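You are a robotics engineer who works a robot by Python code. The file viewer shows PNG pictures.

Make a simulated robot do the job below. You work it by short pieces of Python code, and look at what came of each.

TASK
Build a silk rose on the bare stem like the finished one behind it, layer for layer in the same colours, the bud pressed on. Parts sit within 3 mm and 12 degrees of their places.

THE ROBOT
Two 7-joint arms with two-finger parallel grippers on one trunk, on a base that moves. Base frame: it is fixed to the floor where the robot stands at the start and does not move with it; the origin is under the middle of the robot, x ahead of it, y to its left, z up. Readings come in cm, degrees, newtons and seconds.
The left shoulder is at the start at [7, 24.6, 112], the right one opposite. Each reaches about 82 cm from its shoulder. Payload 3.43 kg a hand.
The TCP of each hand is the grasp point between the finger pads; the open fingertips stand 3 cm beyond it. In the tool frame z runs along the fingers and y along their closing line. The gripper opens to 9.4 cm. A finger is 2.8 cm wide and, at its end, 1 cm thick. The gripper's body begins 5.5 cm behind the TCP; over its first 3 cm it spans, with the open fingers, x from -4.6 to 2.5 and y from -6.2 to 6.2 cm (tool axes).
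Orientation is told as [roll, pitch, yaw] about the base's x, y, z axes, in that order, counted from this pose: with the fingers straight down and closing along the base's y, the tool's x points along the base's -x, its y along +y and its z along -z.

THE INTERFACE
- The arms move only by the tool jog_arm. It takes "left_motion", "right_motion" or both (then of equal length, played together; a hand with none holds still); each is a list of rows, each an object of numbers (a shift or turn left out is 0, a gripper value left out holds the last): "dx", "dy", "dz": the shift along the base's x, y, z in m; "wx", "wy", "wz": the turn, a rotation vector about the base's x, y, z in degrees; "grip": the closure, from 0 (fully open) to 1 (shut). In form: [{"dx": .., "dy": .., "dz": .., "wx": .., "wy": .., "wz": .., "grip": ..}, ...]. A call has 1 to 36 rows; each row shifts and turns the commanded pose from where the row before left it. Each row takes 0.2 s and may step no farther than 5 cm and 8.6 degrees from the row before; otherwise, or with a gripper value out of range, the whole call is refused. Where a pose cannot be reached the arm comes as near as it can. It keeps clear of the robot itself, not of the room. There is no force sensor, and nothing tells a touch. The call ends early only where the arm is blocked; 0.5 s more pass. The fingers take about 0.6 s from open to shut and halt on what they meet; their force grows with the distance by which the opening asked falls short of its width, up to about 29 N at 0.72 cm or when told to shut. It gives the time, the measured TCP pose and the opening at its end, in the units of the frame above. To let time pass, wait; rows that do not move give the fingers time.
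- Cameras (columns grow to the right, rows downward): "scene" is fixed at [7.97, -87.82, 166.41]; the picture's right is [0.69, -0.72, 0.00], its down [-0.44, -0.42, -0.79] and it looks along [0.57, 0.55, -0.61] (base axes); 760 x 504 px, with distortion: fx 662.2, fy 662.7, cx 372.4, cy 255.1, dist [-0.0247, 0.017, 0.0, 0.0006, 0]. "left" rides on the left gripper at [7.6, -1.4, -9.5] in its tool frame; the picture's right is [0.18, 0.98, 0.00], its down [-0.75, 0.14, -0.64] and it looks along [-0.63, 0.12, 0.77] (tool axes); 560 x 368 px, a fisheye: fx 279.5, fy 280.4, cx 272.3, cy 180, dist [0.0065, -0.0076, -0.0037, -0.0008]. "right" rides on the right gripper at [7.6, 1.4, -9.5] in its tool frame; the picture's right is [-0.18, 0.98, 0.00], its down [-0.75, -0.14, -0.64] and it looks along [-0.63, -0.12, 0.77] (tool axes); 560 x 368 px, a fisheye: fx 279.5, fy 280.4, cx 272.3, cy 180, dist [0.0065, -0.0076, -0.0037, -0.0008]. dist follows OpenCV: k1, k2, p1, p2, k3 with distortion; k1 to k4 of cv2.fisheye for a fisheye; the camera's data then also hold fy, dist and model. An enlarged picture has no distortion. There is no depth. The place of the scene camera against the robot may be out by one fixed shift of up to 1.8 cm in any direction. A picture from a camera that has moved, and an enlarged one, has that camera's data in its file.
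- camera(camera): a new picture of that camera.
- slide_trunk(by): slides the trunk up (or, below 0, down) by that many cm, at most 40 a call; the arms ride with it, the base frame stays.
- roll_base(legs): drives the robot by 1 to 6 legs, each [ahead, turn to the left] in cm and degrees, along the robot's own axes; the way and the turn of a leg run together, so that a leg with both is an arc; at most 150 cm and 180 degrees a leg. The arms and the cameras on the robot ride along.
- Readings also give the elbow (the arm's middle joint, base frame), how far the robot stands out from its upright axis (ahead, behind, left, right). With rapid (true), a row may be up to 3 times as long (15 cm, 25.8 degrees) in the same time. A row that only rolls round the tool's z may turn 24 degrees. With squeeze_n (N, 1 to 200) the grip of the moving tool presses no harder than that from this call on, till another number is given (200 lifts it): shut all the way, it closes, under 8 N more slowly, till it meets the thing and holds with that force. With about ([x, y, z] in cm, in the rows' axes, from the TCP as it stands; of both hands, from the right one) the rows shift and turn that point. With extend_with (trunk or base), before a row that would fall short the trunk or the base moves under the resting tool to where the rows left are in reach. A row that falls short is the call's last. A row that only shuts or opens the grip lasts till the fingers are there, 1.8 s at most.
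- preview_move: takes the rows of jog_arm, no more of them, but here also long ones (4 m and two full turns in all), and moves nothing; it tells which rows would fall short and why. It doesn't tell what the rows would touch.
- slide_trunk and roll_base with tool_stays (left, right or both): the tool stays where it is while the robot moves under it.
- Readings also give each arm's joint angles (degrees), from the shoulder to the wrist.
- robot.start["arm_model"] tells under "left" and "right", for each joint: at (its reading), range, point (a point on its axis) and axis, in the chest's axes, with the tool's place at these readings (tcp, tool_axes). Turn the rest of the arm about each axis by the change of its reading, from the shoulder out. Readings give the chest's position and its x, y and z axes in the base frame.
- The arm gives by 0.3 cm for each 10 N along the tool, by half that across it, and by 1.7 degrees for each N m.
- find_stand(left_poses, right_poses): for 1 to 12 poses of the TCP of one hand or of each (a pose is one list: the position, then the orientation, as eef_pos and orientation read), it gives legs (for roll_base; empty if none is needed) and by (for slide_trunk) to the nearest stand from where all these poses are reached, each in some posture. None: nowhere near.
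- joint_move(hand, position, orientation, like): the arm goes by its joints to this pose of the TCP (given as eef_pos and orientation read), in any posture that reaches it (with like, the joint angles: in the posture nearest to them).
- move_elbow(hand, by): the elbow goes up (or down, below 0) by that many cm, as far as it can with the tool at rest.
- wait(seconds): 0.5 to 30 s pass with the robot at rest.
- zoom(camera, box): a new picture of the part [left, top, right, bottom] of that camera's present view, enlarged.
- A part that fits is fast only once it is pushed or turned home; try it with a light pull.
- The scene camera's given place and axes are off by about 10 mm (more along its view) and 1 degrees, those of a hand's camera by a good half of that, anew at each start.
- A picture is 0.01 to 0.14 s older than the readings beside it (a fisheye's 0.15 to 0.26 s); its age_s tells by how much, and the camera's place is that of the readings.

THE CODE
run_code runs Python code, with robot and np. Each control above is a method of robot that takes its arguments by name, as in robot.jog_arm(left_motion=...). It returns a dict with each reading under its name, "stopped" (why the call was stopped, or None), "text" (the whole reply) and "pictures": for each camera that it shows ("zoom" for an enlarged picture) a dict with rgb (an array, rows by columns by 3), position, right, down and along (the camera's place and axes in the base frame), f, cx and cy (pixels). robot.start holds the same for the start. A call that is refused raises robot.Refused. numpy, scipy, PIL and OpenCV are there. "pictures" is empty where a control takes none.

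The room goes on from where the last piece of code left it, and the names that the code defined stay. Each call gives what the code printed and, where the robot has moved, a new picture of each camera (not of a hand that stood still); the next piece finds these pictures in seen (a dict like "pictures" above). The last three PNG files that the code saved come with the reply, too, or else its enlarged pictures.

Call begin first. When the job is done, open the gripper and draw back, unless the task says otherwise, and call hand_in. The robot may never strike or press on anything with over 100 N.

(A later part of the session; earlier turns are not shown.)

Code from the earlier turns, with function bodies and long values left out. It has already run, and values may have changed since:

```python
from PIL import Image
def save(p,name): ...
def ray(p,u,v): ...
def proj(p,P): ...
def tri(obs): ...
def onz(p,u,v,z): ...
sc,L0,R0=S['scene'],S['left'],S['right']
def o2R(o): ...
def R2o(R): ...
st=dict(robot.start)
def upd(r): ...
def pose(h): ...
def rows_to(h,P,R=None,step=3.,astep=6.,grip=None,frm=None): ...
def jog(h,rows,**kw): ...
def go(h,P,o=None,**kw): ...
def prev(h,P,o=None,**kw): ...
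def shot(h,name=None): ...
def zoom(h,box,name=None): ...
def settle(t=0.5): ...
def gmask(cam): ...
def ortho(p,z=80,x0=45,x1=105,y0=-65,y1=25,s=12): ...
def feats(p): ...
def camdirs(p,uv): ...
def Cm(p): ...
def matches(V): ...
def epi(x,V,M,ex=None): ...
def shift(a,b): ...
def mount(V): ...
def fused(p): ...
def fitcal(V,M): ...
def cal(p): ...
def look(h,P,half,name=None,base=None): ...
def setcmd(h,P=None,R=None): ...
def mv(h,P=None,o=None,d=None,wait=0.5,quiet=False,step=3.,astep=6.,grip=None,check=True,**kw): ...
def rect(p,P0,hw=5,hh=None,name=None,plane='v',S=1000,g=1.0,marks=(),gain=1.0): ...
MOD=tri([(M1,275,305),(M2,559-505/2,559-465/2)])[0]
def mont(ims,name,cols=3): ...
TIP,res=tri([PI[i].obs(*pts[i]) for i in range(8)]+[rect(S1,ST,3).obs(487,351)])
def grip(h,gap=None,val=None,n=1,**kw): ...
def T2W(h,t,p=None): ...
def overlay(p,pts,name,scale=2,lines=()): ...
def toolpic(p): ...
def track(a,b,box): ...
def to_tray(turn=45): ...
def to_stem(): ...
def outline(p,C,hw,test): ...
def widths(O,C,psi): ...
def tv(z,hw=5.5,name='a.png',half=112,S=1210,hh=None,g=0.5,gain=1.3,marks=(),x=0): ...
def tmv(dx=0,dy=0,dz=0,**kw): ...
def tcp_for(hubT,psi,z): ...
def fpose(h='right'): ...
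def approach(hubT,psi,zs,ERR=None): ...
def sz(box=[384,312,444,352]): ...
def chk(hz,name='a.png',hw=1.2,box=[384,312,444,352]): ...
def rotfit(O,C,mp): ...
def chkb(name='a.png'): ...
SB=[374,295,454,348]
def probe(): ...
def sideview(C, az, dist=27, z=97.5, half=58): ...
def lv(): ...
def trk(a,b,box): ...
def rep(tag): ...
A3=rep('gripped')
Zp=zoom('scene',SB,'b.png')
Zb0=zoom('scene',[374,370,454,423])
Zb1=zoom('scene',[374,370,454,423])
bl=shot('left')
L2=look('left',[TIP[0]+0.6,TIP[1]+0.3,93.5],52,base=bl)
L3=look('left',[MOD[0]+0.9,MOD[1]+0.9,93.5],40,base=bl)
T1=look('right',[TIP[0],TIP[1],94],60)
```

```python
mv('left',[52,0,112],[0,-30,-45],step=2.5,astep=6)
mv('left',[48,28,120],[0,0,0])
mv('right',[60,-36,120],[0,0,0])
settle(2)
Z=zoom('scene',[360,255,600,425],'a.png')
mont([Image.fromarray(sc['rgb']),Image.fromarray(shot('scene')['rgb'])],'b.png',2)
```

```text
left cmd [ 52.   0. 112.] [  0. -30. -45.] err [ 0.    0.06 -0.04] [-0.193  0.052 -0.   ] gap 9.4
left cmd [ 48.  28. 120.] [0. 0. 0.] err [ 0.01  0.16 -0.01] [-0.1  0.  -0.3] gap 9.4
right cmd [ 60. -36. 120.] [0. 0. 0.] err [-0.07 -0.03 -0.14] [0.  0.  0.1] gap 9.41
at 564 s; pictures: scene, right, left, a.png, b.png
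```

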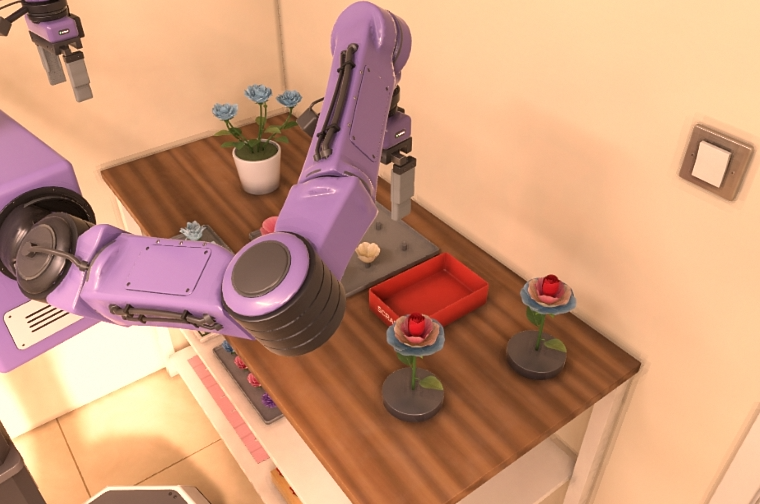

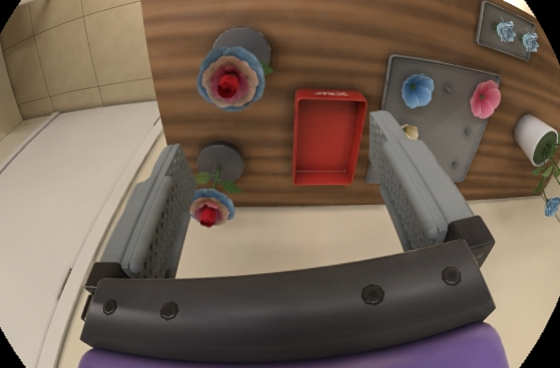

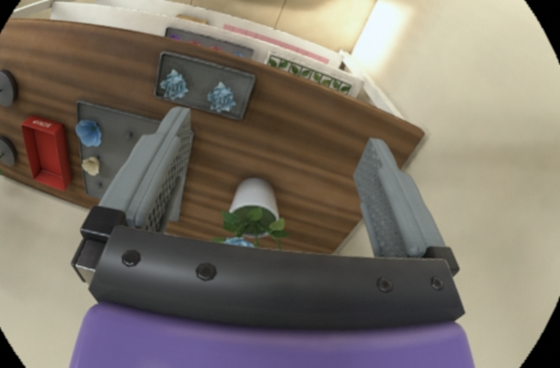

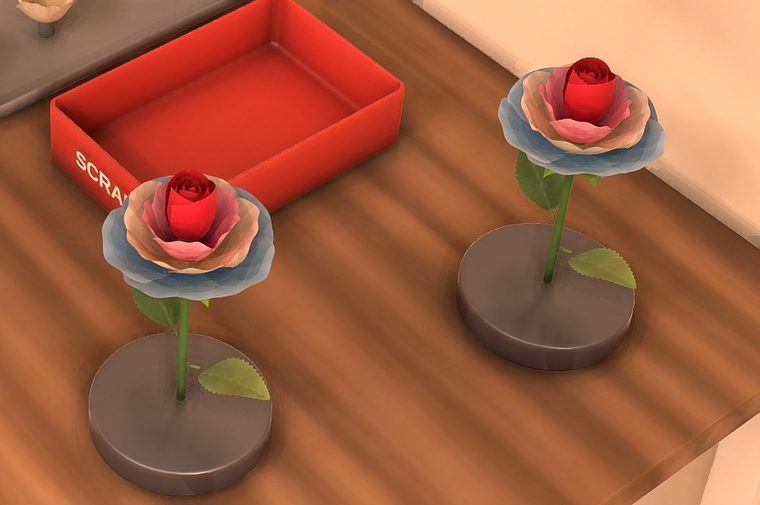

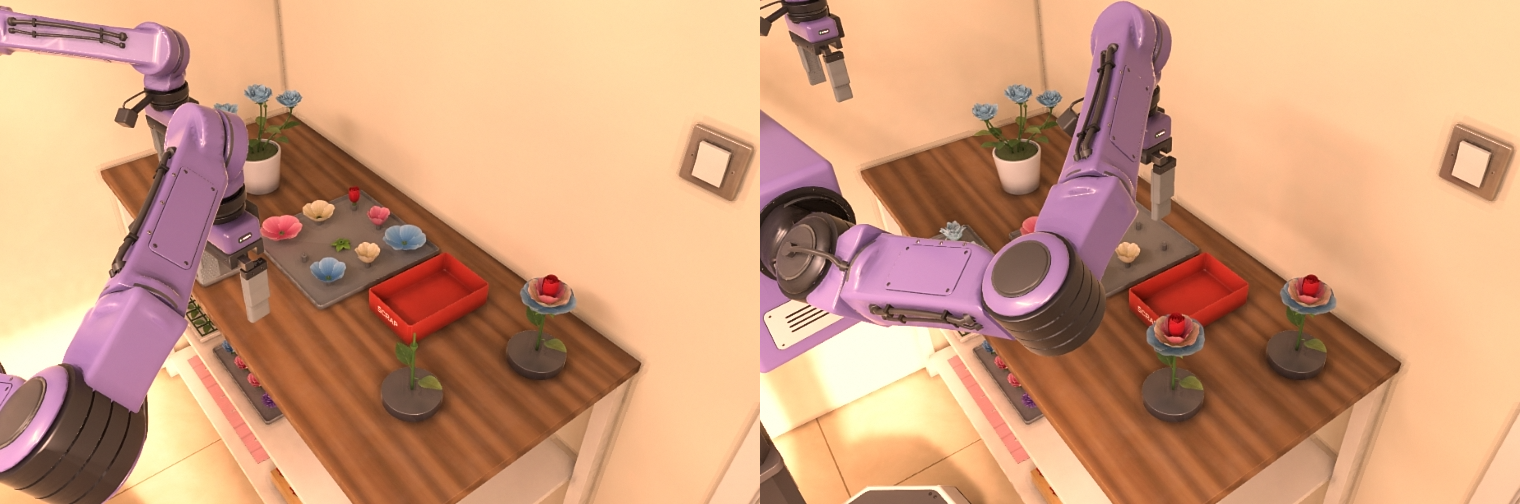

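Request:
hand_in()

```text
Handed in.
```

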